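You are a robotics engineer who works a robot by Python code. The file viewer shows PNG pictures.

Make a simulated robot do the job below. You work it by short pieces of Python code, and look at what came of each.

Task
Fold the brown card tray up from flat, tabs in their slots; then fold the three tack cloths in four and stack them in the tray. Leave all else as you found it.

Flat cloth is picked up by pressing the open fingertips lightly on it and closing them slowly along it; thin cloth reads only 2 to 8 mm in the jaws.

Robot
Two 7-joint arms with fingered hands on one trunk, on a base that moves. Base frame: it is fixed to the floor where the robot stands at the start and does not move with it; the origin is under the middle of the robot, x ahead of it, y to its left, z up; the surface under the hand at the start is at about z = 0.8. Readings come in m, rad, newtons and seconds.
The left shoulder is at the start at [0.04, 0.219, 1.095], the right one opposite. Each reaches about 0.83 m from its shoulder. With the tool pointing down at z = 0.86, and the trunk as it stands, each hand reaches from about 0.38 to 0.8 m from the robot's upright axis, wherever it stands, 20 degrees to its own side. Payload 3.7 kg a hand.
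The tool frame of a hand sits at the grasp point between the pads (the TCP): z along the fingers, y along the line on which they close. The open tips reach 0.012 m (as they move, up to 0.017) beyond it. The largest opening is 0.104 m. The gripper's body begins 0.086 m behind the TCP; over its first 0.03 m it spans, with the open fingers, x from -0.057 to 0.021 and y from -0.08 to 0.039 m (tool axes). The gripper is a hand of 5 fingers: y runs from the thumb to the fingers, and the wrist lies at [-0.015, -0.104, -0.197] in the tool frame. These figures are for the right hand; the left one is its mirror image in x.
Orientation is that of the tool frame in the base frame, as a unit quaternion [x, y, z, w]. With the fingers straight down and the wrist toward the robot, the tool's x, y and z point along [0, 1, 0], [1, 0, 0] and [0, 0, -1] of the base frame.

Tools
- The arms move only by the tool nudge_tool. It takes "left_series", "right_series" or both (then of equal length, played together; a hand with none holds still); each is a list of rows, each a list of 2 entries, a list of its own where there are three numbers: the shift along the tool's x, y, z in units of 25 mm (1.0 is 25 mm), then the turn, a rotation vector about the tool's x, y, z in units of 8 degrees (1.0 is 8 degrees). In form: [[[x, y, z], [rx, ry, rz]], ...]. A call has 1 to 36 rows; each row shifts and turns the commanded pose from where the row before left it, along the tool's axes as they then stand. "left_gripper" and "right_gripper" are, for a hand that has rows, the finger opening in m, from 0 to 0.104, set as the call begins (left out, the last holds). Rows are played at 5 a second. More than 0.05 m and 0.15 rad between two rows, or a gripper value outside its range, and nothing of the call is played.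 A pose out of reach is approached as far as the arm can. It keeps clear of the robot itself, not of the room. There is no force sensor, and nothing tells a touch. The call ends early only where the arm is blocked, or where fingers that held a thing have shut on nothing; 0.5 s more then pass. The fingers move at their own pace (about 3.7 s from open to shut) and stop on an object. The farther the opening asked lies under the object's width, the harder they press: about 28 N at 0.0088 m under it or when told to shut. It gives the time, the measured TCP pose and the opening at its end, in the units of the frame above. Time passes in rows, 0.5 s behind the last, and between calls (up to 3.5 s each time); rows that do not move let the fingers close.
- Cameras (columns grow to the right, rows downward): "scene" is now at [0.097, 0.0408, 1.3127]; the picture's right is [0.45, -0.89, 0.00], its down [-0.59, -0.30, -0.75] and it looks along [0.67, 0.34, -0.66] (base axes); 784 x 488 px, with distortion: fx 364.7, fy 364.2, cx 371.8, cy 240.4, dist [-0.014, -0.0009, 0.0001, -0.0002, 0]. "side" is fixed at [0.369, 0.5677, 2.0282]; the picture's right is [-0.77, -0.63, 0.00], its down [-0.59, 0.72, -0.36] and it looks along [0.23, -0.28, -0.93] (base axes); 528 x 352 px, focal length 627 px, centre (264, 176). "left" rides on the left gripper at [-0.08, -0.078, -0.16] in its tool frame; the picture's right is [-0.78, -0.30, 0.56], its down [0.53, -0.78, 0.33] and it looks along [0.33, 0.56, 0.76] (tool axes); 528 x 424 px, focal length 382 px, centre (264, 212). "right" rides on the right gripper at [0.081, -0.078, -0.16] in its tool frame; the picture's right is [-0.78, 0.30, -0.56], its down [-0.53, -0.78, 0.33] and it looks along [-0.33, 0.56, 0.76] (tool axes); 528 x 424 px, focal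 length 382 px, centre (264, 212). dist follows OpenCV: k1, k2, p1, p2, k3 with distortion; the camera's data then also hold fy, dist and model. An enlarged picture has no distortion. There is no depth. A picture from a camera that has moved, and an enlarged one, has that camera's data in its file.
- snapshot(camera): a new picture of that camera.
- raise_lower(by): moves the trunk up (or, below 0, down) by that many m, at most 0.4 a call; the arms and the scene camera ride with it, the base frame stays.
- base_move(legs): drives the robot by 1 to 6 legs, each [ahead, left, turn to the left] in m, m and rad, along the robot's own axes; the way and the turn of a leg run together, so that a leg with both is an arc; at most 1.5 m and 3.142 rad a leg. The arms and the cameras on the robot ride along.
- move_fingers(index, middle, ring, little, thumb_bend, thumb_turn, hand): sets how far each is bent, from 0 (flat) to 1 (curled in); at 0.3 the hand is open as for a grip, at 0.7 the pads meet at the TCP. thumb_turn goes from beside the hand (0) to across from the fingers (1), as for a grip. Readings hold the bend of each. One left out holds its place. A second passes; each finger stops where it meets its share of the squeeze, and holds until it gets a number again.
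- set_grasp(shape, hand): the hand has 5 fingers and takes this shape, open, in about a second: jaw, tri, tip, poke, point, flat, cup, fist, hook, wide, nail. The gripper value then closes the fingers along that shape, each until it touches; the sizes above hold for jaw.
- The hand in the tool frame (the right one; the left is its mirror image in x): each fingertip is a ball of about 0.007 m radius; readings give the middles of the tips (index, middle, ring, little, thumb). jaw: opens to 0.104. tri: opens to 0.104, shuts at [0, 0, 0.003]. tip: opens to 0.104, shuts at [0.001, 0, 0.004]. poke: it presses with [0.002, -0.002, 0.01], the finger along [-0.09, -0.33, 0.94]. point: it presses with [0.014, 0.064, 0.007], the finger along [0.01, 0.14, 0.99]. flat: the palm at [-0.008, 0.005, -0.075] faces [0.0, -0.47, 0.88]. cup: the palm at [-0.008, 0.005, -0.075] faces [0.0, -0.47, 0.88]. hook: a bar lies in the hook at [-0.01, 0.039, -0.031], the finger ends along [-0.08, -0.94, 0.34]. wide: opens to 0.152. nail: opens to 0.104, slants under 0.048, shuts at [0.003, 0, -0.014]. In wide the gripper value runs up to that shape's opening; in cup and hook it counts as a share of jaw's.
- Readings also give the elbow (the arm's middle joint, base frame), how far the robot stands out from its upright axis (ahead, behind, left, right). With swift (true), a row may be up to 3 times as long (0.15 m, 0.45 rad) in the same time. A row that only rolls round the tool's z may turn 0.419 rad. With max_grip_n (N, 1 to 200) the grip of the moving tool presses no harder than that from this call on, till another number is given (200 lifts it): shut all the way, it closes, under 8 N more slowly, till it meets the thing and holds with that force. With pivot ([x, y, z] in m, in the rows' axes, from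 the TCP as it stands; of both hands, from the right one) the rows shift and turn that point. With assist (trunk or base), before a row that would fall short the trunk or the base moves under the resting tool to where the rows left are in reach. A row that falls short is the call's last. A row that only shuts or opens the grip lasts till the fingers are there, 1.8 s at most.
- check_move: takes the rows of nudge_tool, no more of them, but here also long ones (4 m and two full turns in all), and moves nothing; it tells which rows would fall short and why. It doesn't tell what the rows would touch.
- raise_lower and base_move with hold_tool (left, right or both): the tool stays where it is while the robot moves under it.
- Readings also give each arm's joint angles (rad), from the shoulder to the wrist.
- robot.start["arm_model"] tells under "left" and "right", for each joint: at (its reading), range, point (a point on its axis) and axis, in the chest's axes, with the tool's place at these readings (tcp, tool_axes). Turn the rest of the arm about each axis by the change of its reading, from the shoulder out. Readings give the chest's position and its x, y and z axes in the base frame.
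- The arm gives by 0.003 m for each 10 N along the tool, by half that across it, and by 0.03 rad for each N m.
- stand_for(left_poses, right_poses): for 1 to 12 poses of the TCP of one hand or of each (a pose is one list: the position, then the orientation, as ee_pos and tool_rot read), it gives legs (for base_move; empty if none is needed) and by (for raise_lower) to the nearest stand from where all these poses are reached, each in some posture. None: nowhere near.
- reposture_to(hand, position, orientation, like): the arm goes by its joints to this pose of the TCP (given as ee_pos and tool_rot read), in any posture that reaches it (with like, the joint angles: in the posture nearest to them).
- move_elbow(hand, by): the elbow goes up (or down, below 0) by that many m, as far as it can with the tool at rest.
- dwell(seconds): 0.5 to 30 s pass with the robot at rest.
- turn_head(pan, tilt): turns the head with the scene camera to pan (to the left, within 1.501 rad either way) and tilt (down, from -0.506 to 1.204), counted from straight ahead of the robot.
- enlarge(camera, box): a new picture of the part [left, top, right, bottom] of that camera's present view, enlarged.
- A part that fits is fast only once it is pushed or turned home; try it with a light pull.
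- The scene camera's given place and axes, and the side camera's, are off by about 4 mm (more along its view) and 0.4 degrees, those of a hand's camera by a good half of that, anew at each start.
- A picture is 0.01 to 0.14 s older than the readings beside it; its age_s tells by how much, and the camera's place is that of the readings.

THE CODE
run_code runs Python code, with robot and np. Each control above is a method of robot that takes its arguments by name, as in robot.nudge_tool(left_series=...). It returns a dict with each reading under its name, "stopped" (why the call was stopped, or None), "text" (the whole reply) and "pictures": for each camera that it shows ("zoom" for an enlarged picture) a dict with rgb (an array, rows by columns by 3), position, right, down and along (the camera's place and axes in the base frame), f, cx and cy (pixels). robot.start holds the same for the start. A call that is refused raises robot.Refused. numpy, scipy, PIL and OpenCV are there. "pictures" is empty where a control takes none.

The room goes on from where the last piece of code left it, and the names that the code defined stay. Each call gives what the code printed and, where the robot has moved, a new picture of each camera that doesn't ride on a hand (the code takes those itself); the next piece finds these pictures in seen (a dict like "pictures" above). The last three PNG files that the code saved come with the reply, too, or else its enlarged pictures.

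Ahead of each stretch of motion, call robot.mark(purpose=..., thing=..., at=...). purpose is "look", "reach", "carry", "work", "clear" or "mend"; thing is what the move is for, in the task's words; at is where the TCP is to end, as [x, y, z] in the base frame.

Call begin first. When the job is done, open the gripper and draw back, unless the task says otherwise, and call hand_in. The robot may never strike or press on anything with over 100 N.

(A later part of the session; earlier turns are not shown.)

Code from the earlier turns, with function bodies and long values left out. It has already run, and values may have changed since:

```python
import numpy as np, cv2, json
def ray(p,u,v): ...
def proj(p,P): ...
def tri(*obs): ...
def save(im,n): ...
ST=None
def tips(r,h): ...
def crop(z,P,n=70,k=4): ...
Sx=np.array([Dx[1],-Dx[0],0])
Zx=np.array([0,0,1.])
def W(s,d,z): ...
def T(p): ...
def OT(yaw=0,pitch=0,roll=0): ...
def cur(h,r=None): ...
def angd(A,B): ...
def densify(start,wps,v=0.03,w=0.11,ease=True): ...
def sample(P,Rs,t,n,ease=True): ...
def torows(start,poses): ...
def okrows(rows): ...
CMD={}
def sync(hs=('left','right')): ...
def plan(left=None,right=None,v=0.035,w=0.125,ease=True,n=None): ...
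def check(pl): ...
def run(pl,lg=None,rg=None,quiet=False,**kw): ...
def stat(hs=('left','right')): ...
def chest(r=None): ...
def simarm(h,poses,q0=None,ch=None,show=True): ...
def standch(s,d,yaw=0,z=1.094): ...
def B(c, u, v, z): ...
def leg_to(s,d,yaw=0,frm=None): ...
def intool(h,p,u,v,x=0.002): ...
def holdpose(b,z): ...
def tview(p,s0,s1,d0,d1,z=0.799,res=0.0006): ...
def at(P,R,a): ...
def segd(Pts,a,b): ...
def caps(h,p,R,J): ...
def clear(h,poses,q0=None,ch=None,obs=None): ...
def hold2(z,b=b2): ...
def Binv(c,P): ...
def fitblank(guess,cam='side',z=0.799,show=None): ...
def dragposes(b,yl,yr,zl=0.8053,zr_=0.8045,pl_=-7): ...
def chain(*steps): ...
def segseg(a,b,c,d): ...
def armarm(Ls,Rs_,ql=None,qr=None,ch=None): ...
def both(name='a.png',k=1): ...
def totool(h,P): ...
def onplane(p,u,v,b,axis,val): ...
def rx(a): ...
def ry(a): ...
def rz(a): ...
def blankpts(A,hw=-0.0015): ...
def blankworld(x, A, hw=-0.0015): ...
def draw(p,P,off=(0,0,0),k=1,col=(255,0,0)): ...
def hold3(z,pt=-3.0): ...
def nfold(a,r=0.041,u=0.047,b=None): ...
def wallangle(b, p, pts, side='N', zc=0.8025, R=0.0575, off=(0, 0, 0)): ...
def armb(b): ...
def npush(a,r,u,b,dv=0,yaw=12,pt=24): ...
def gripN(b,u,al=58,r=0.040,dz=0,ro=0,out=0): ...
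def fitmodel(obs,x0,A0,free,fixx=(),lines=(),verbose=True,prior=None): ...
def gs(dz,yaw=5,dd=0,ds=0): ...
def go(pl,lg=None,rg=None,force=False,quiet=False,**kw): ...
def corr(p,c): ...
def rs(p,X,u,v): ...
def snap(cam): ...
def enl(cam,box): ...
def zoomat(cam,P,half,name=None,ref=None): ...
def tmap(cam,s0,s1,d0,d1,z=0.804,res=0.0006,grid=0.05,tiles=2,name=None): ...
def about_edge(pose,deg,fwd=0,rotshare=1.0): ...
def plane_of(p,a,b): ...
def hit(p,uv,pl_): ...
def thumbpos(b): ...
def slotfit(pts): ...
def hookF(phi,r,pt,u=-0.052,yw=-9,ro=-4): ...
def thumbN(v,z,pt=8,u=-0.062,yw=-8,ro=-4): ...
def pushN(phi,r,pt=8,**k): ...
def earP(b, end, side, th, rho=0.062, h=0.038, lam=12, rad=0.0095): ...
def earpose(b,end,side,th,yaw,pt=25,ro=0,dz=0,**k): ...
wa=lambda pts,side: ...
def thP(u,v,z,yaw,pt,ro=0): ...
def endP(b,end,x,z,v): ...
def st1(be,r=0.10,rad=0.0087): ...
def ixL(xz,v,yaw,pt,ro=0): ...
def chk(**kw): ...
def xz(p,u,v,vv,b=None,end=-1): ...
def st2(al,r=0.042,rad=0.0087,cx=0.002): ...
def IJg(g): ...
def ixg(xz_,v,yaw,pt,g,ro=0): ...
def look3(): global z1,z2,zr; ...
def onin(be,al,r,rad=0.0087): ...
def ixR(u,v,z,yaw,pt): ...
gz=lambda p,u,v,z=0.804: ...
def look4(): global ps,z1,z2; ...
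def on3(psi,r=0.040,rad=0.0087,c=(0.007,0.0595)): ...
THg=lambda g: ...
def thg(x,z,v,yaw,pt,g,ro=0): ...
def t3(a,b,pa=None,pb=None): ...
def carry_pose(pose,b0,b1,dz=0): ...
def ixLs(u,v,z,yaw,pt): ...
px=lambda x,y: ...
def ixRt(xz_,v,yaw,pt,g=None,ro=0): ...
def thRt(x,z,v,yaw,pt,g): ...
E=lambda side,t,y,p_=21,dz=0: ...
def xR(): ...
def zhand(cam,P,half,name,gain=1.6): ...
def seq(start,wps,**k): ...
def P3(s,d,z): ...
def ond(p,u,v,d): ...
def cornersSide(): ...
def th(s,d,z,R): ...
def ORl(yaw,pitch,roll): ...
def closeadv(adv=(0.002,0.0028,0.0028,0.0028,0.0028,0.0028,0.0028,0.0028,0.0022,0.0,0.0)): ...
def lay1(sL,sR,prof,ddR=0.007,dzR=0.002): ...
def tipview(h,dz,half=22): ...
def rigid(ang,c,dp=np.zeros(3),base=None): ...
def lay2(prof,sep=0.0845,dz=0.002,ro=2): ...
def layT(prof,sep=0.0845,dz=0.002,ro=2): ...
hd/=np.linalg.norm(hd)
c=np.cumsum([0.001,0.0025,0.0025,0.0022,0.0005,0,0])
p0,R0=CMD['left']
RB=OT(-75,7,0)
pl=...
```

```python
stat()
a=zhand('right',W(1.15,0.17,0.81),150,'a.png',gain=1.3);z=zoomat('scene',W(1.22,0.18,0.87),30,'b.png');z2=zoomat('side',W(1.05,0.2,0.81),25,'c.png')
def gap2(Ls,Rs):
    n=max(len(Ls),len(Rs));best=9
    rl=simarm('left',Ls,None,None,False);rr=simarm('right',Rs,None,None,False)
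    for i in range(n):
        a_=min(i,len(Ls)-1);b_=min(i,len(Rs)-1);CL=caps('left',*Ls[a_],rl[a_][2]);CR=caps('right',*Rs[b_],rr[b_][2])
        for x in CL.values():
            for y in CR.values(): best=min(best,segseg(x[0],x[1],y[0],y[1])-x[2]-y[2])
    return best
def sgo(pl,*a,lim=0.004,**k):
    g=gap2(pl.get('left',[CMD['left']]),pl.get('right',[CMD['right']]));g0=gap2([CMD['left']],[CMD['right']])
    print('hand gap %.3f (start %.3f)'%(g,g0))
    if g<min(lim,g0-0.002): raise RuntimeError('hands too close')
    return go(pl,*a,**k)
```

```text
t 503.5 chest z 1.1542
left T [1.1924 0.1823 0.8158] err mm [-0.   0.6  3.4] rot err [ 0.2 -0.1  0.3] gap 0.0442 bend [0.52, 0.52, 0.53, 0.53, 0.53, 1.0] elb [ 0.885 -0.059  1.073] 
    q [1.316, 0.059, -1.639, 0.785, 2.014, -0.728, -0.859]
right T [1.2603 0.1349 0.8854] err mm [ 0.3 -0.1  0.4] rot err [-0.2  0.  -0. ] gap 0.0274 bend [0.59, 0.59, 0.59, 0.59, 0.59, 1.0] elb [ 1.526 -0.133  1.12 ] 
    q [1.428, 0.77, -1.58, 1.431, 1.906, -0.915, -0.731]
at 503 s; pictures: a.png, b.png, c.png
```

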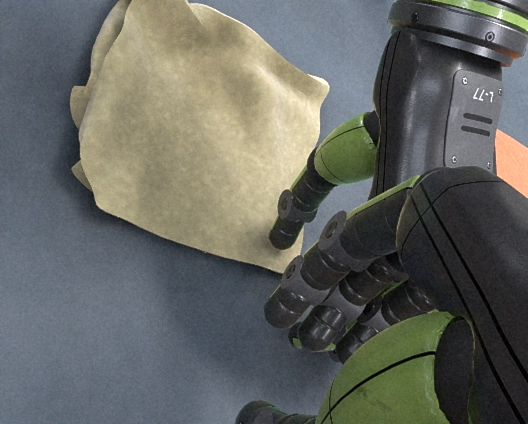

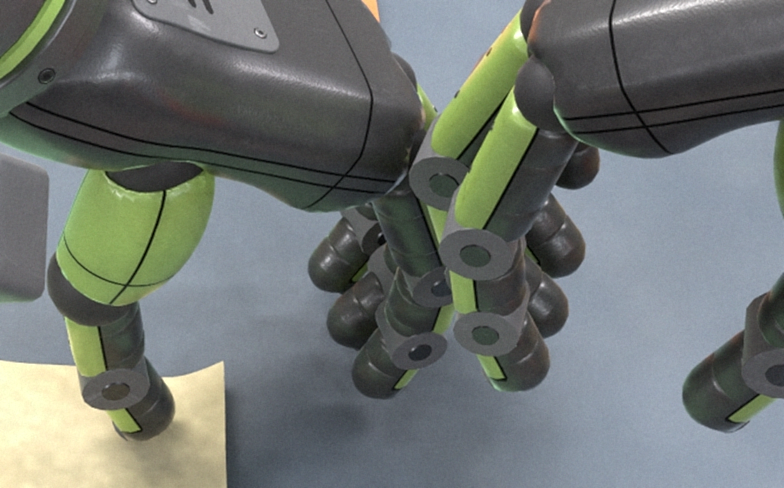

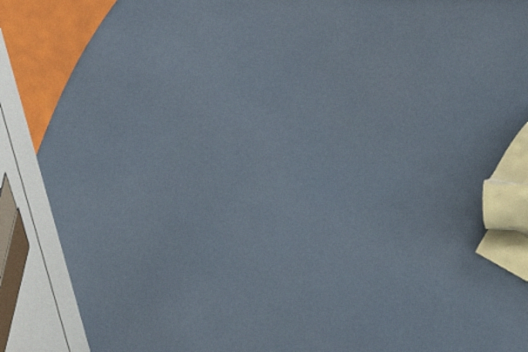

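```python
RA=OT(-80,0.6,0);hd=RA[:,1].copy();hd[2]=0;hd/=np.linalg.norm(hd)
PA=W(1.1505,0.176,0.8085)
pl=plan(left=[(CMD['left'][0]+Zx*0.02-Sx*0.003,OT(-75,5,0),0.01),(PA+Zx*0.018,RA,0.018),(PA,RA,0.008)],right=[(W(1.295,0.11,0.89),OT(62,0.9,0))])
r=sgo(pl,lg=0.042,rg=0.045)
print(np.array([T(x) for x in tips(ST,'left')]).round(4))
a=zhand('left',PA,100,'a.png',gain=1.3);a=tmap('scene',0.97,1.25,0.02,0.25,z=0.803,res=0.0004,name='b.png')
```

```text
hand gap -0.024 (start -0.024)
t 505.7 chest z 1.1531
left T [1.1517 0.1769 0.8131] err mm [1.2 0.9 4.6] rot err [0.  0.1 0.1] gap 0.0414 bend [0.54, 0.53, 0.54, 0.54, 0.54, 1.0] elb [ 0.872 -0.057  1.083] 
    q [1.353, 0.096, -1.676, 0.782, 2.035, -0.862, -0.934]
right T [1.2952 0.11   0.8908] err mm [ 0.2 -0.   0.8] rot err [0.2 0.1 0.4] gap 0.0437 bend [0.53, 0.53, 0.52, 0.53, 0.54, 1.0] elb [ 1.562 -0.168  1.126] 
    q [1.44, 0.929, -1.595, 1.604, 1.826, -0.853, -0.559]
[[1.1801 0.1762 0.8102]
 [1.1776 0.1923 0.81  ]
 [1.1761 0.208  0.8124]
 [1.1731 0.2244 0.8254]
 [1.1219 0.1713 0.8096]]
at 506 s; pictures: scene, side, a.png, b.png
```

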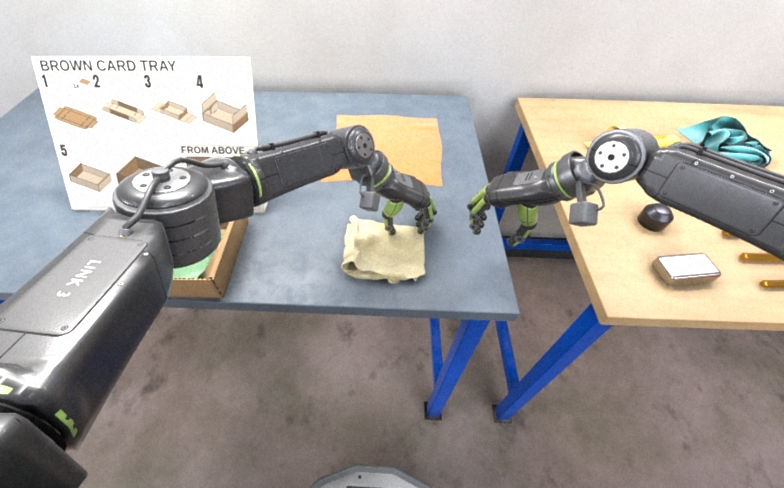

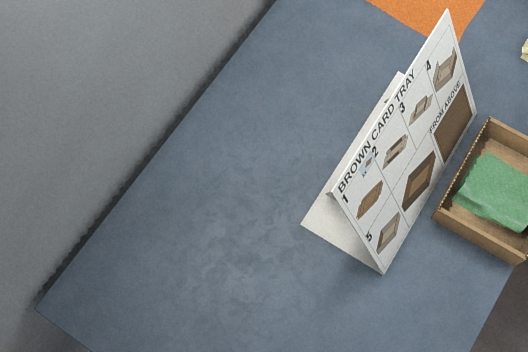

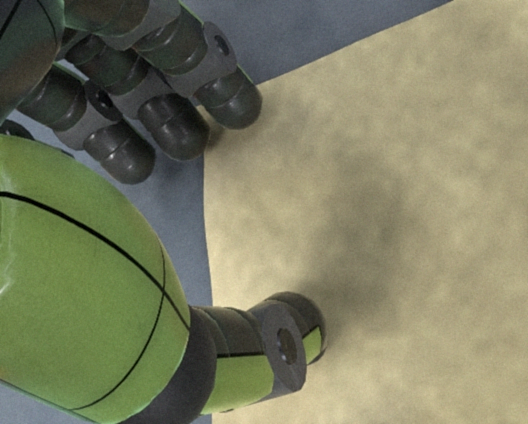

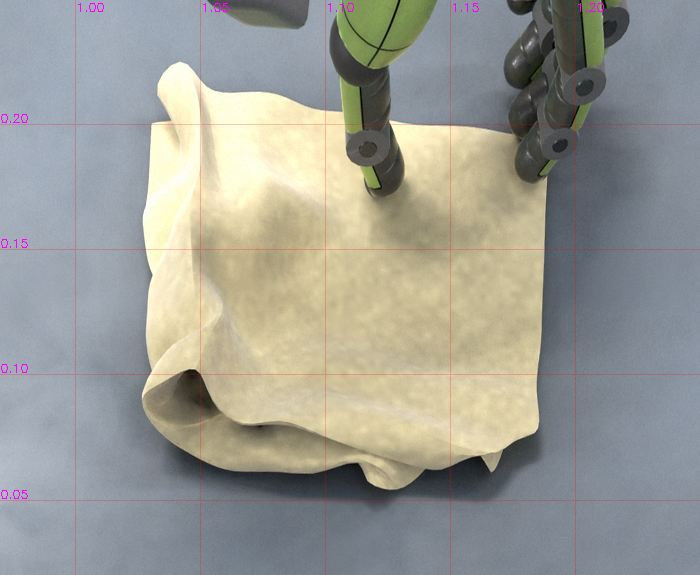

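```python
p0,R0=CMD['left'];c=np.cumsum([0.001,0.0024,0.0024,0.0024,0.0024,0.0024,0.0024,0.0015,0,0])
r=go({'left':[(p0+hd*x,R0) for x in c]},lg=0,quiet=True)
print(np.array([T(x) for x in tips(ST,'left')]).round(4),ST['left_bend'])
a=zhand('left',cur('left')[0],100,None);b=tmap('scene',0.97,1.25,0.02,0.25,z=0.803,res=0.00054)
save(np.hstack([np.clip(a['rgb']*1.3,0,255).astype('uint8'),b[:424]]),'a.png')
p0,R0=CMD['left']
pl=plan(left=[(p0+Zx*0.02,R0,0.01),(W(1.145,0.17,0.875),OT(-72,0,0),0.018)])
r=go(pl)
z=zoomat('scene',W(1.11,0.13,0.84),45,'b.png');a=zhand('right',W(1.13,0.15,0.84),110,'c.png',gain=1.3)
```

```text
[[1.1716 0.1726 0.8092]
 [1.1681 0.189  0.809 ]
 [1.1628 0.2064 0.8121]
 [1.161  0.2222 0.8249]
 [1.1577 0.1781 0.8098]] [0.7, 0.71, 0.72, 0.72, 0.69, 1.0]
t 511.2 chest z 1.1525
left T [1.145  0.1698 0.8747] err mm [-0.  -0.2 -0.3] rot err [-0.2 -0.   0. ] gap 0.0 bend [0.7, 0.71, 0.72, 0.72, 0.69, 1.0] elb [ 0.834 -0.052  1.133] 
    q [1.518, 0.216, -1.766, 1.075, 1.957, -0.778, -0.56]
at 511 s; pictures: scene, side, a.png, b.png, c.png
```

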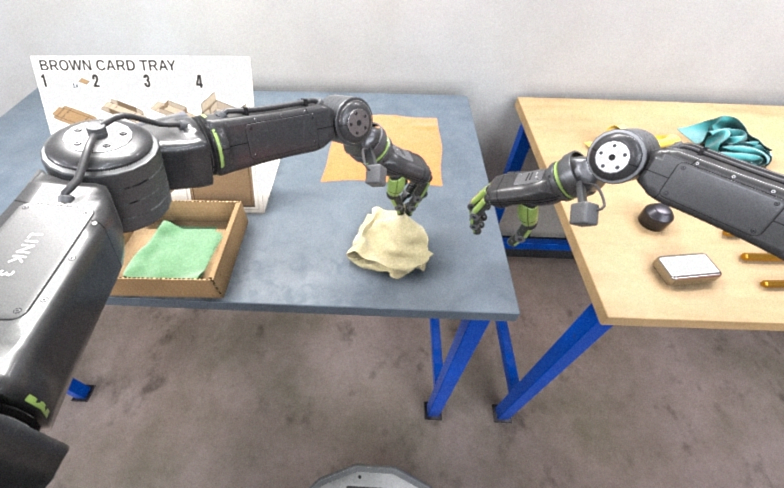

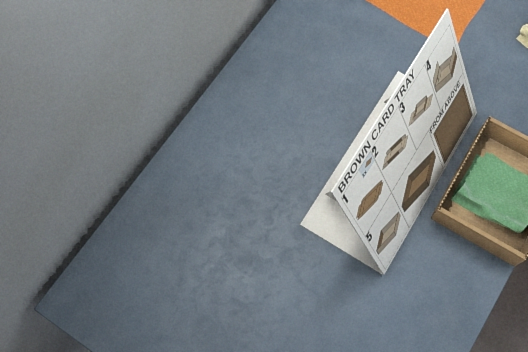

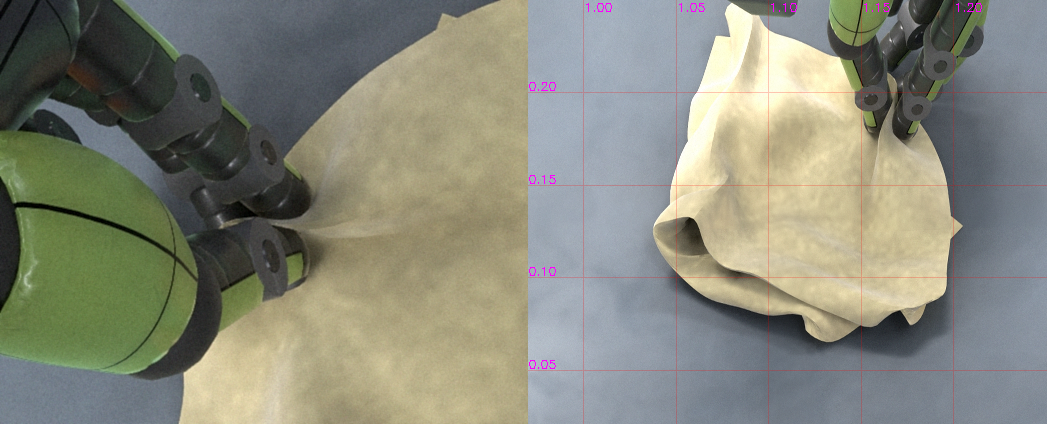

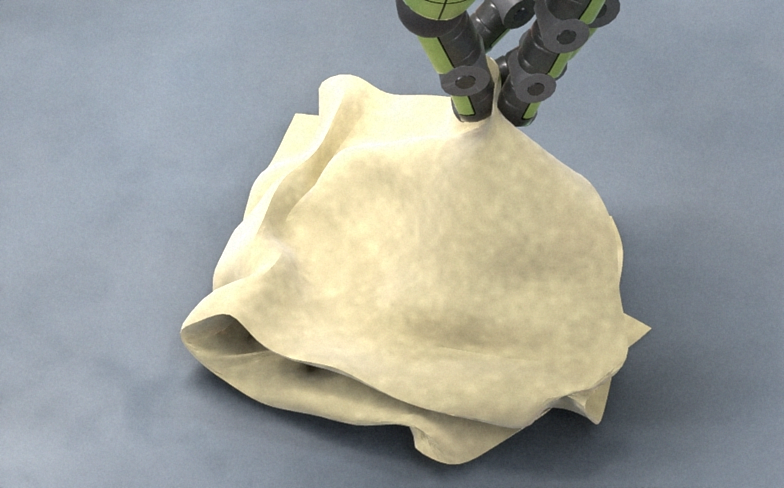

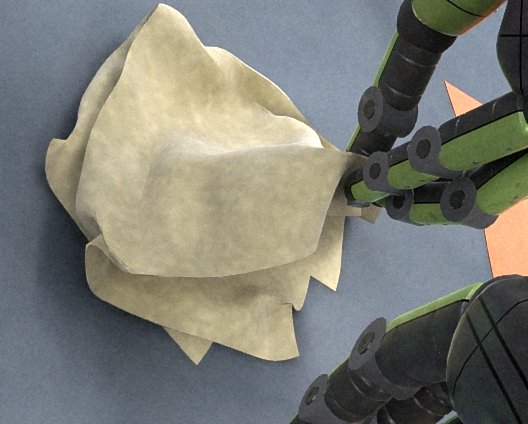

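```python
a=tmap('right',1.02,1.27,0.03,0.28,z=0.804,res=0.0004,tiles=2,name='a.png',grid=0.025)
b=zhand('right',W(1.17,0.17,0.81),55,'b.png',gain=1.3)
```

```text
at 511 s; pictures: a.png, b.png
```

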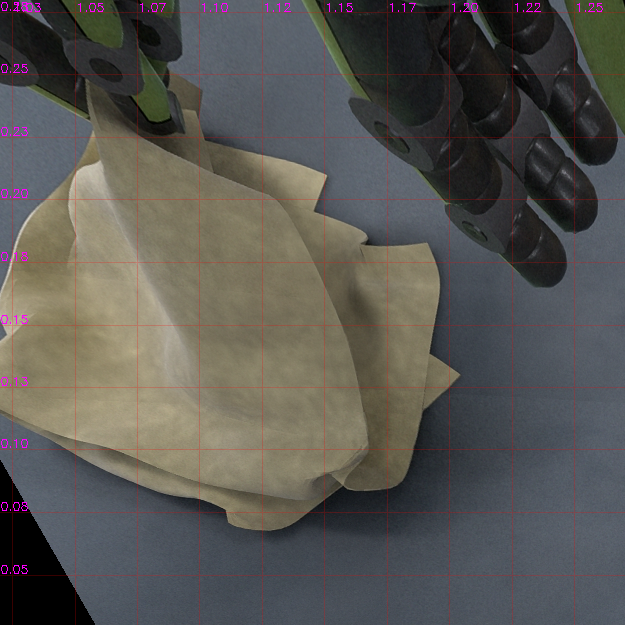

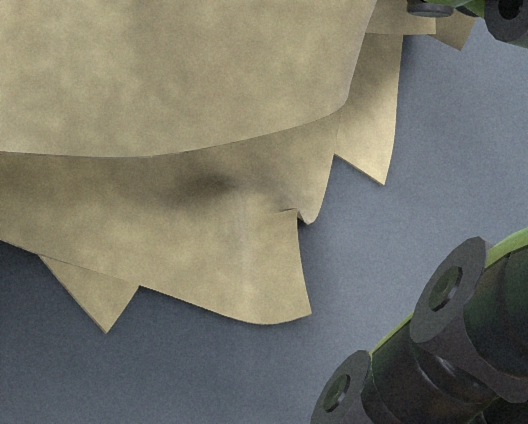

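```python
pl=plan(left=[(W(1.11,0.16,0.98),OT(-62,5,0)),(W(1.09,0.16,1.08),OT(-52,15,0)),(W(1.085,0.16,1.16),OT(-45,25,0))],v=0.028)
clear('left',pl['left'])
robot.mark(purpose='mend',thing='yellow tack cloth',at=[float(x) for x in pl['left'][-1][0]])
r=sgo(pl)
both('a.png');z=zoomat('scene',W(1.09,0.16,0.97),110,'b.png')
```

```text
left board clearance {'upper': 0.342, 'fore': 0.234, 'wrist': 0.237, 'palm': 0.245, 'fing': 0.272, 'cam': 0.284} lowest elbow 1.14 max err 0.0000 limit margin 0.64
hand gap 0.038 (start 0.036)
t 513.9 chest z 1.1539
left T [1.0845 0.1589 1.1607] err mm [-0.5 -1.1  0.7] rot err [-0.1  0.  -0.1] gap 0.0 bend [0.7, 0.71, 0.72, 0.72, 0.69, 1.0] elb [ 0.709 -0.131  1.283] 
    q [2.093, 0.637, -1.827, 1.684, 1.611, -0.548, 0.431]
at 515 s; pictures: scene, side, a.png, b.png
```

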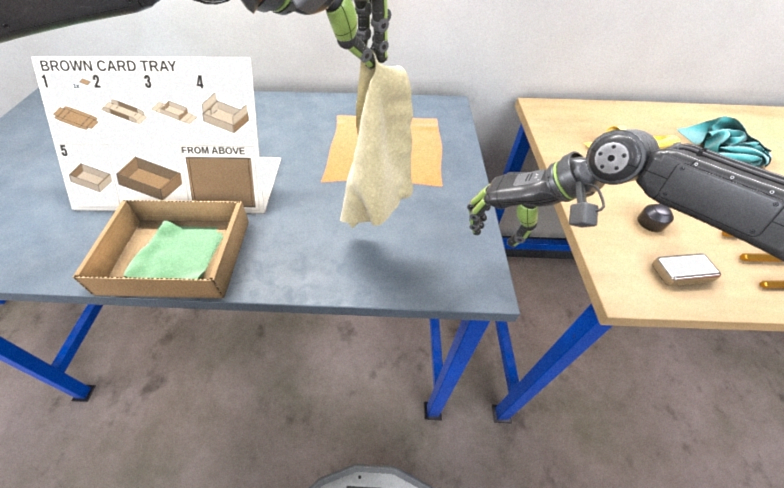

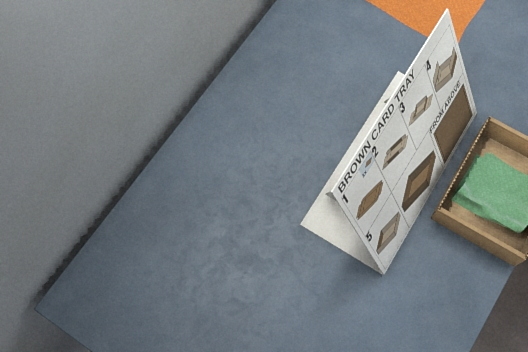

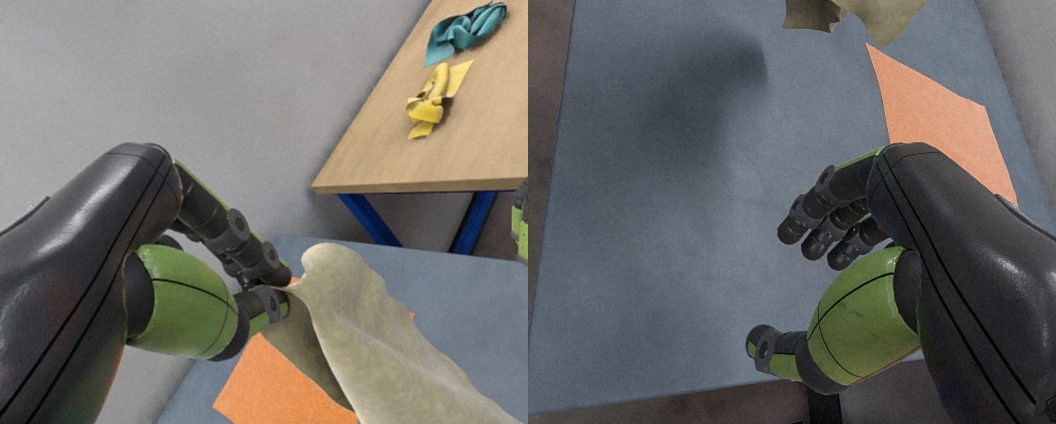

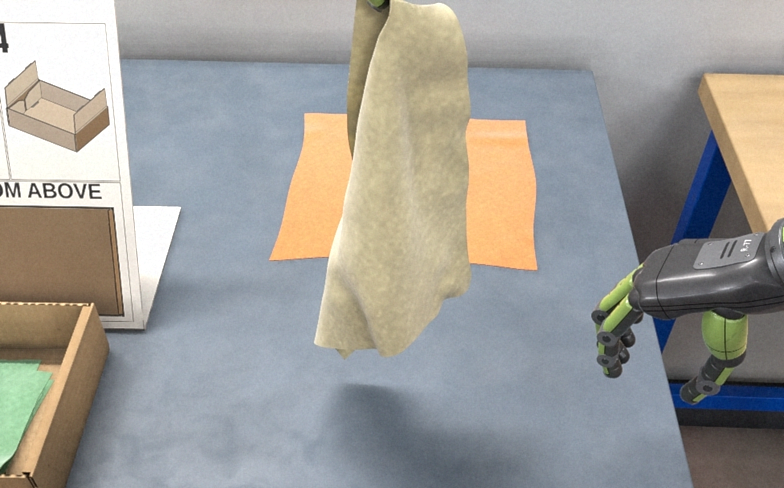

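```python
z=zoomat('scene',W(1.09,0.15,0.93),55,'a.png')
b=robot.enlarge(camera='right',box=[235,0,415,144])['pictures']['zoom'];save(np.clip(b['rgb']*1.7,0,255).astype('uint8'),'b.png')
z3=zoomat('scene',W(1.09,0.15,1.1),55,'c.png')
```

```text
at 517 s; pictures: a.png, b.png, c.png
```

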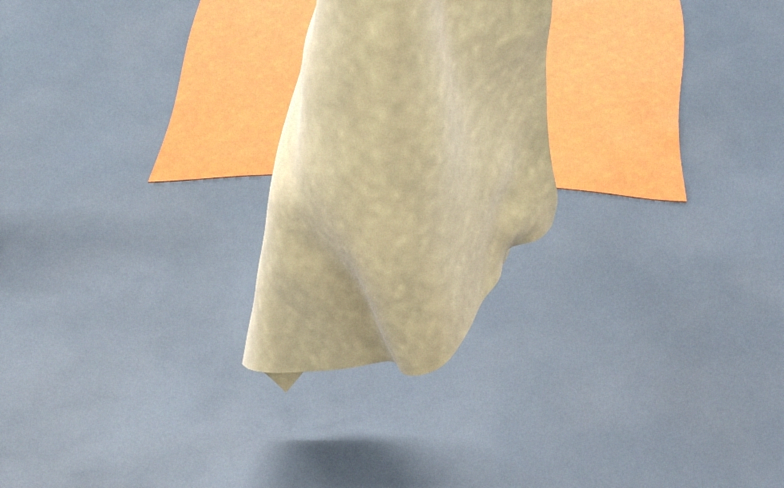

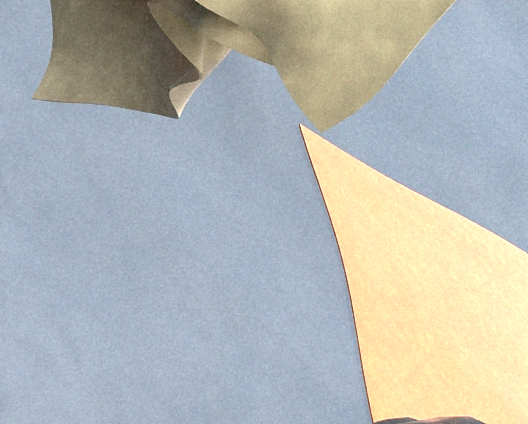

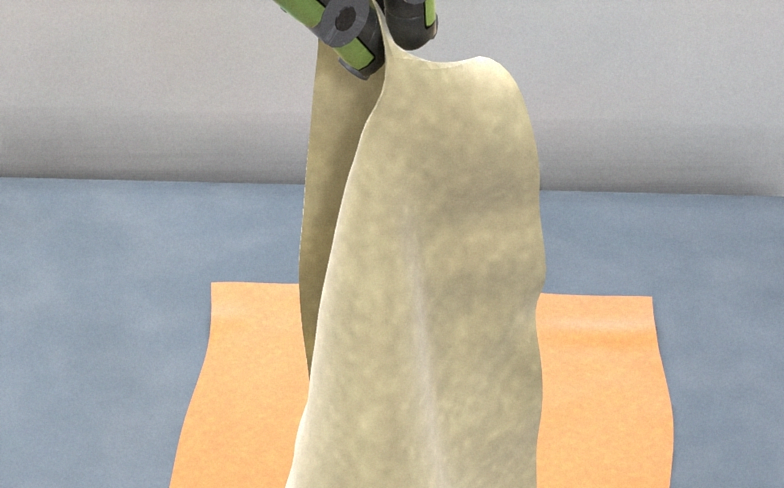

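```python
pl=plan(right=[(W(1.275,0.11,0.925),OT(72,40,0))],w=0.12)
simarm('right',pl['right'])
robot.mark(purpose='mend',thing='yellow tack cloth',at=[float(x) for x in pl['right'][-1][0]])
r=sgo(pl)
PR=robot.snapshot(camera='right')['pictures']['right'];save(np.clip(cv2.resize(PR['rgb'],None,fx=1.8,fy=1.8,interpolation=cv2.INTER_CUBIC)*1.6,0,255).astype('uint8'),'a.png')
b=zhand('right',W(1.09,0.16,0.93),120,None);save(np.clip(cv2.resize(b['rgb'],None,fx=1.6,fy=1.6,interpolation=cv2.INTER_CUBIC)*1.8,0,255).astype('uint8'),'b.png')
```

```text
right 0 err 0.0000 q [ 1.42  0.94 -1.58  1.61  1.85 -0.82 -0.59] elb [ 1.57 -0.17  1.12] wr [1.4  0.07 1.08] reach 0.452
right 1 err 0.0000 q [ 1.35  0.98 -1.52  1.61  1.97 -0.77 -0.74] elb [ 1.57 -0.18  1.11] wr [1.42 0.07 1.07] reach 0.452
right 3 err 0.0000 q [ 1.17  1.02 -1.34  1.57  2.29 -0.74 -1.13] elb [ 1.58 -0.2   1.09] wr [1.45 0.06 1.05] reach 0.460
right 4 err 0.0000 q [ 1.06  1.02 -1.24  1.54  2.45 -0.76 -1.31] elb [ 1.58 -0.21  1.07] wr [1.46 0.06 1.03] reach 0.467
right 6 err 0.0000 q [ 0.94  0.99 -1.12  1.48  2.62 -0.83 -1.52] elb [ 1.58 -0.21  1.05] wr [1.48 0.06 1.01] reach 0.478
hand gap 0.220 (start 0.230)
t 519.3 chest z 1.1534
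right T [1.2741 0.1099 0.9254] err mm [-0.9 -0.1  0.4] rot err [ 0.   0.  -0.2] gap 0.0438 bend [0.53, 0.53, 0.52, 0.53, 0.54, 1.0] elb [ 1.574 -0.216  1.045] 
    q [0.908, 0.984, -1.059, 1.484, 2.578, -0.84, -1.492]
at 519 s; pictures: scene, side, a.png, b.png
```

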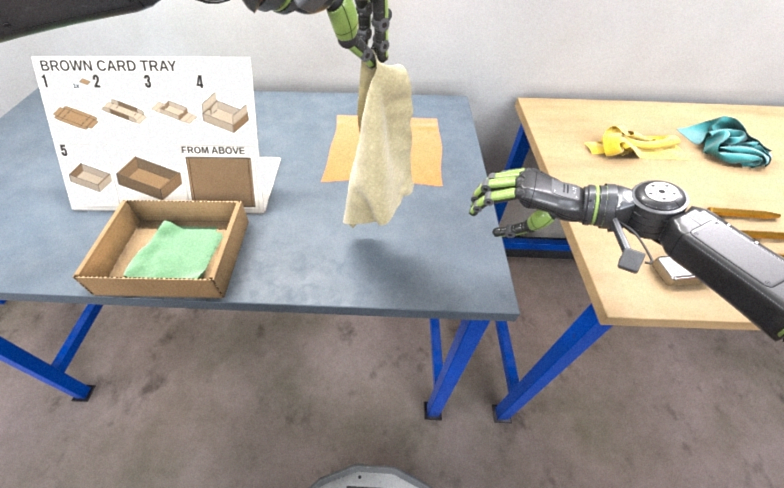

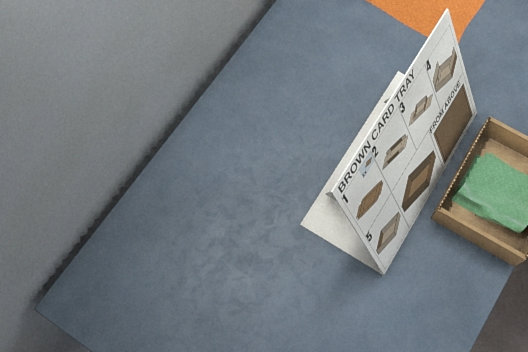

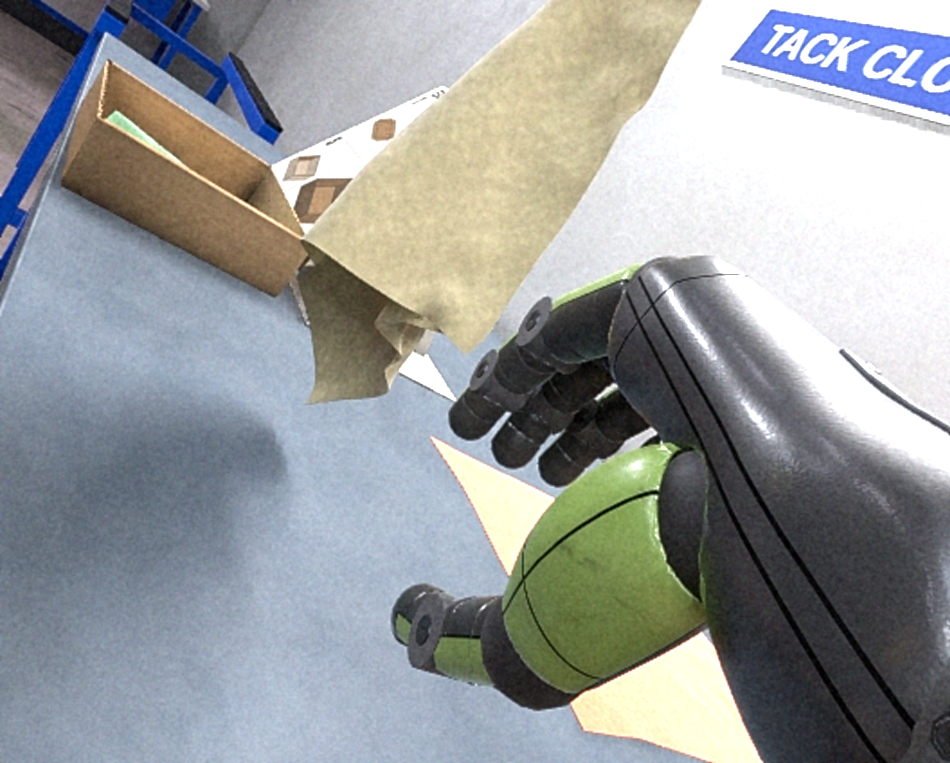

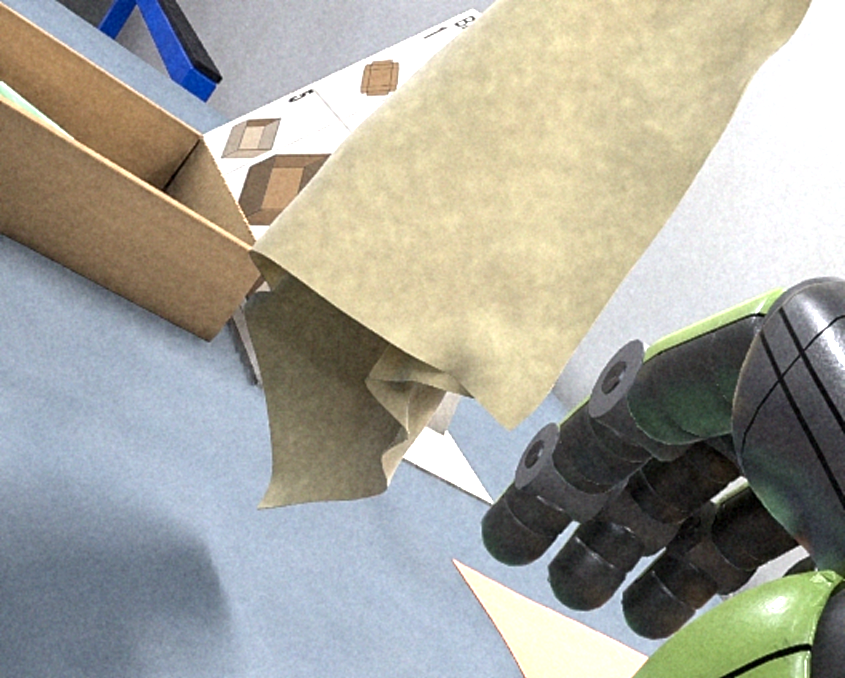

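```python
z=zoomat('scene',W(1.09,0.15,0.93),55,'a.png')
b=zhand('right',W(1.09,0.16,0.93),120,None)
b2=zhand('right',W(1.08,0.17,0.89),50,None);save(np.clip(cv2.resize(b2['rgb'],None,fx=1.6,fy=1.6,interpolation=cv2.INTER_CUBIC)*1.9,0,255).astype('uint8'),'b.png')
im=np.ascontiguousarray(z['rgb']).copy()
for nm,uv,col in (('E',(258,507),(255,0,0)),('B',(513,428),(0,0,255)),('fold',(250,250),(0,160,0)),('k',(385,490),(255,0,255)),('k2',(365,381),(0,0,0))):
    o,dv=ray(b,uv[0]/1.6,uv[1]/1.6);pts=np.array([o+dv*k for k in np.arange(0.2,0.5,0.01)]);q=proj(z,pts)
    for (u,v),P_ in zip(q,pts): cv2.circle(im,(int(u),int(v)),2,col,-1)
save(im,'a.png')
s_=robot.enlarge(camera='right',box=[380,0,528,119])['pictures']['zoom'];save(s_['rgb'],'c.png')
```

```text
at 519 s; pictures: b.png, a.png, c.png
```

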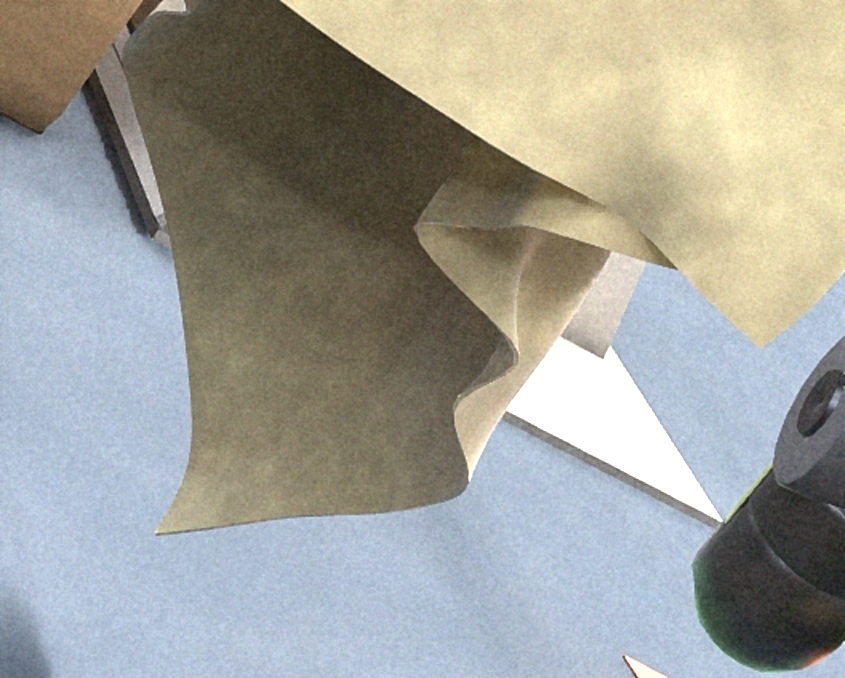

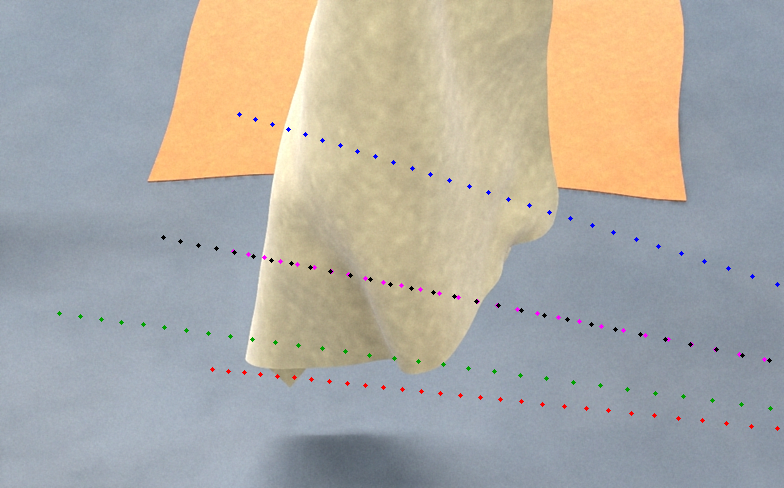

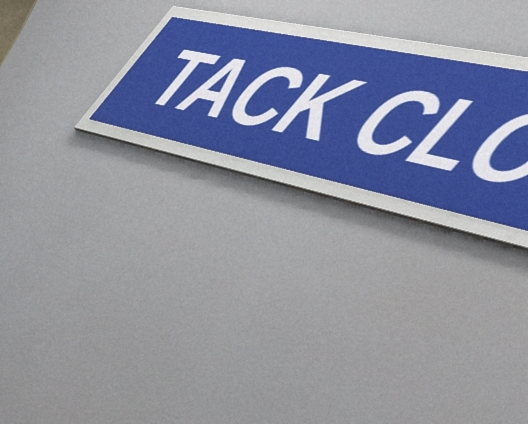

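```python
def camat(pic,pose_now,pose_then):
    p0,R0=pose_now;p1,R1=pose_then;Q=R1@R0.T;q=dict(pic)
    q['position']=p1+Q@(np.array(pic['position'])-p0)
    for k in ('right','down','along'): q[k]=Q@np.array(pic[k])
    return q
PR=robot.snapshot(camera='right')['pictures']['right']
old=camat(PR,cur('right'),(W(1.2952,0.11,0.8908),OT(62,0.9,0)))
pinch=cur('left')[0]
for nm,obs in dict(E=((b,258/1.6,507/1.6),(z,289,387)),E2=((b,258/1.6,507/1.6),(old,246.3,33.6)),B=((b,513/1.6,428/1.6),(old,344.8,44.2)),Bs=((b,513/1.6,428/1.6),(z,555,220)),k=((b,385/1.6,490/1.6),(old,295.7,40.1)),fold=((b,250/1.6,250/1.6),(z,415,374))).items():
    X,e=tri(*obs);print(nm,T(X).round(3),e,'dist',np.linalg.norm(X-pinch).round(3),'scene px',proj(z,X).round())
o,dv=ray(b2,605/1.6,357/1.6)
for k in np.arange(0.3,0.46,0.02): X=o+dv*k;print('hidden corner?',T(X).round(3),np.linalg.norm(X-pinch).round(3),proj(z,X).round())
```

```text
E [1.044 0.171 0.825] [0.0022, 0.0022] dist 0.338 scene px [[290. 382.]]
E2 [1.041 0.174 0.825] [0.0005, 0.0005] dist 0.338 scene px [[284. 378.]]
B [1.153 0.166 0.935] [0.0003, 0.0003] dist 0.235 scene px [[553. 214.]]
Bs [1.154 0.165 0.935] [0.0012, 0.0012] dist 0.236 scene px [[556. 217.]]
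k [1.084 0.189 0.873] [0.0003, 0.0003] dist 0.289 scene px [[380. 282.]]
fold [1.1   0.089 0.926] [0.0024, 0.0024] dist 0.245 scene px [[416. 368.]]
hidden corner? [1.162 0.143 0.926] 0.247 [[577. 272.]]
hidden corner? [1.146 0.154 0.921] 0.247 [[533. 261.]]
hidden corner? [1.13  0.165 0.916] 0.248 [[492. 250.]]
hidden corner? [1.113 0.175 0.911] 0.251 [[452. 240.]]
hidden corner? [1.097 0.186 0.907] 0.256 [[413. 230.]]
hidden corner? [1.081 0.197 0.902] 0.261 [[375. 220.]]
hidden corner? [1.065 0.208 0.897] 0.269 [[339. 211.]]
hidden corner? [1.049 0.218 0.892] 0.277 [[303. 202.]]
hidden corner? [1.033 0.229 0.887] 0.287 [[269. 193.]]
at 519 s; pictures: none, as the robot has not moved
```

```python
pin=CMD['left'][0]
RG=OT(15,0,72)
pl=plan(left=[(pin,OT(-72,22,0)),(pin,OT(-100,20,0))],right=[(W(1.255,0.12,0.945),OT(45,22,36)),(W(1.225,0.13,0.965),RG)],w=0.11)
print(len(pl['left']));simarm('right',pl['right']);simarm('left',pl['left']);print(gap2(pl['left'],pl['right']));clear('left',pl['left'])
print(chk(left=pl['left'],right=pl['right']))
```

```text
15
right 0 err 0.0000 q [ 0.92  0.98 -1.08  1.48  2.57 -0.83 -1.45] elb [ 1.58 -0.21  1.04] wr [1.48 0.06 1.01] reach 0.477
right 3 err 0.0000 q [ 1.04  1.   -1.21  1.52  2.52 -0.72 -1.06] elb [ 1.58 -0.21  1.06] wr [1.46 0.06 1.03] reach 0.469
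right 7 err 0.0000 q [ 1.25  0.99 -1.43  1.55  2.41 -0.63 -0.47] elb [ 1.58 -0.19  1.09] wr [1.44 0.07 1.05] reach 0.464
right 10 err 0.0000 q [ 1.2   0.96 -1.41  1.48  2.58 -0.65 -0.34] elb [ 1.57 -0.18  1.08] wr [1.45 0.08 1.03] reach 0.478
right 14 err 0.0001 q [ 1.15  0.92 -1.39  1.45  2.74 -0.63 -0.17] elb [ 1.56 -0.18  1.07] wr [1.44 0.08 1.01] reach 0.483
left 0 err 0.0000 q [ 2.07  0.64 -1.81  1.67  1.66 -0.55  0.36] elb [ 0.71 -0.13  1.28] wr [0.95 0.05 1.3 ] reach 0.440
left 3 err 0.0000 q [ 1.93  0.63 -1.63  1.52  2.   -0.68 -0.17] elb [ 0.71 -0.11  1.25] wr [0.93 0.08 1.3 ] reach 0.470
left 7 err 0.0000 q [ 1.8   0.54 -1.45  1.26  2.25 -0.98 -0.64] elb [ 0.74 -0.09  1.22] wr [0.92 0.13 1.3 ] reach 0.517
left 10 err 0.0000 q [ 1.76  0.43 -1.37  1.02  2.36 -1.23 -0.91] elb [ 0.77 -0.07  1.21] wr [0.92 0.17 1.31] reach 0.552
left 14 err 0.0000 q [ 1.77  0.25 -1.34  0.66  2.42 -1.54 -1.17] elb [ 0.83 -0.06  1.22] wr [0.92 0.2  1.31] reach 0.590
0.1938770985354648
left board clearance {'upper': 0.389, 'fore': 0.268, 'wrist': 0.266, 'palm': 0.271, 'fing': 0.295, 'cam': 0.304} lowest elbow 1.21 max err 0.0000 limit margin 0.45
every row is in reach
at 519 s; pictures: scene, side
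```

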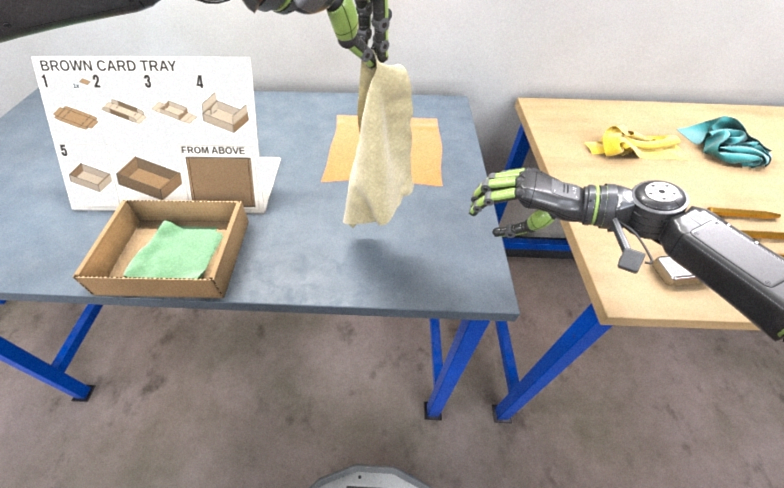

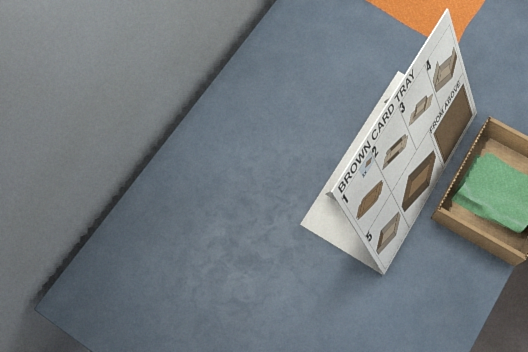

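```python
pl=plan(left=[(W(1.085,0.15,1.16),OT(-72,25,0)),(W(1.085,0.14,1.16),OT(-100,25,0))],right=[(W(1.25,0.115,0.945),OT(45,20,35)),(W(1.215,0.11,0.965),OT(15,0,68))],w=0.11)
RG=OT(15,0,68)
r=sgo(pl)
z=zoomat('scene',W(1.12,0.11,0.95),65,'a.png')
PR=robot.snapshot(camera='right')['pictures']['right'];save(np.clip(cv2.resize(PR['rgb'],None,fx=1.8,fy=1.8,interpolation=cv2.INTER_CUBIC)*1.6,0,255).astype('uint8'),'b.png')
```

```text
hand gap 0.191 (start 0.220)
t 522.6 chest z 1.1538
left T [1.0848 0.1395 1.1603] err mm [-0.2 -0.5  0.3] rot err [-0.1  0.1 -0.1] gap 0.0 bend [0.7, 0.71, 0.72, 0.72, 0.69, 1.0] elb [ 0.787 -0.066  1.198] 
    q [1.695, 0.365, -1.255, 0.899, 2.419, -1.44, -1.091]
right T [1.2143 0.1095 0.9657] err mm [-0.7 -0.5  0.7] rot err [ 0.1  0.  -0.2] gap 0.0438 bend [0.53, 0.53, 0.52, 0.53, 0.54, 1.0] elb [ 1.57  -0.196  1.07 ] 
    q [1.098, 0.97, -1.311, 1.599, 2.506, -0.559, 0.01]
at 523 s; pictures: scene, side, a.png, b.png
```

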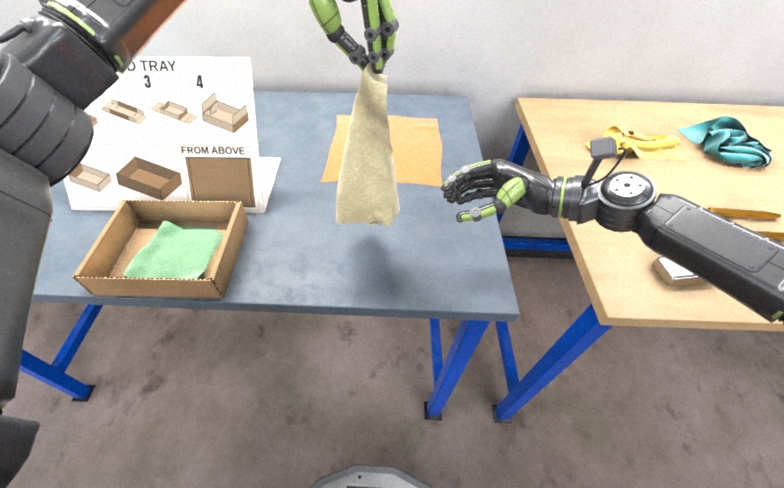

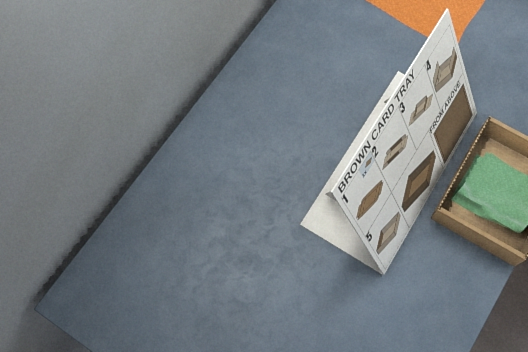

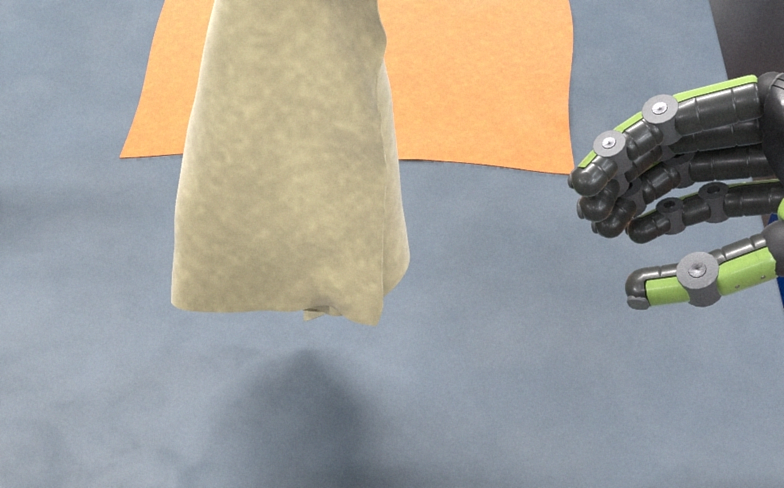

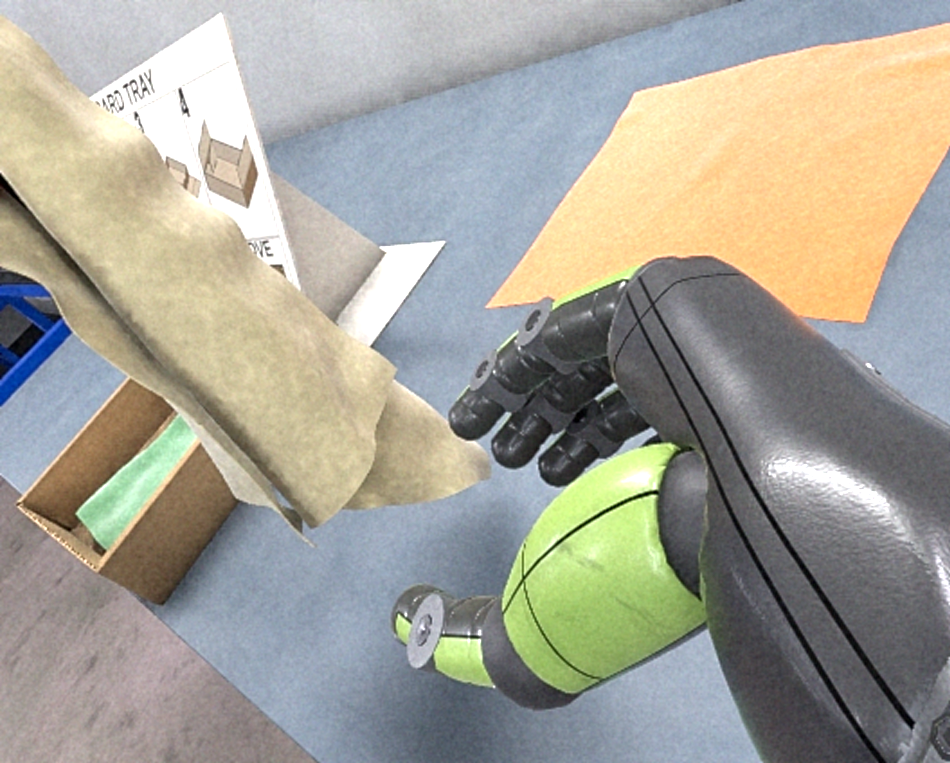

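```python
b=robot.enlarge(camera='right',box=[90,165,290,326])['pictures']['zoom'];save(np.clip(cv2.resize(b['rgb'],None,fx=1.6,fy=1.6,interpolation=cv2.INTER_CUBIC)*1.7,0,255).astype('uint8'),'b.png')
z=zoomat('scene',W(1.11,0.10,0.94),35,None);im=np.ascontiguousarray(np.clip(z['rgb']*1.05,0,255).astype('uint8'))
PR=robot.snapshot(camera='right')['pictures']['right']
for nm,uv,col in (('tip',(315,546),(255,0,0)),('t2',(315,527),(0,0,255)),('D',(395,368),(0,160,0)),('E',(490,475),(255,0,255))):
    o,dv=ray(PR,uv[0]/1.8,uv[1]/1.8);ks=np.arange(0.2,0.42,0.01);pts=np.array([o+dv*k for k in ks]);q=proj(z,pts)
    for (u,v),P_ in zip(q,pts): cv2.circle(im,(int(u),int(v)),2,col,-1)
    print(nm,[ (T(P_).round(3).tolist(),round(float(np.linalg.norm(P_-cur('left')[0])),3)) for P_ in pts[::4]])
save(im,'a.png')
PL=robot.snapshot(camera='left')['pictures']['left'];save(np.clip(cv2.resize(PL['rgb'],None,fx=1.5,fy=1.5,interpolation=cv2.INTER_CUBIC)*1.5,0,255).astype('uint8'),'c.png')
```

```text
tip [([1.189, 0.08, 0.983], 0.214), ([1.157, 0.084, 0.959], 0.221), ([1.125, 0.087, 0.935], 0.234), ([1.093, 0.09, 0.912], 0.254), ([1.061, 0.094, 0.888], 0.277), ([1.029, 0.097, 0.864], 0.304)]
t2 [([1.188, 0.085, 0.985], 0.21), ([1.155, 0.089, 0.962], 0.216), ([1.123, 0.093, 0.939], 0.229), ([1.09, 0.097, 0.916], 0.248), ([1.058, 0.101, 0.893], 0.272), ([1.026, 0.106, 0.87], 0.299)]
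D [([1.193, 0.133, 0.997], 0.196), ([1.162, 0.146, 0.977], 0.199), ([1.13, 0.16, 0.956], 0.21), ([1.099, 0.174, 0.935], 0.228), ([1.068, 0.188, 0.914], 0.251), ([1.036, 0.202, 0.894], 0.278)]
E [([1.215, 0.122, 0.964], 0.236), ([1.189, 0.134, 0.937], 0.246), ([1.162, 0.145, 0.91], 0.262), ([1.135, 0.157, 0.882], 0.283), ([1.108, 0.169, 0.855], 0.307), ([1.082, 0.18, 0.828], 0.335)]
at 524 s; pictures: b.png, a.png, c.png
```

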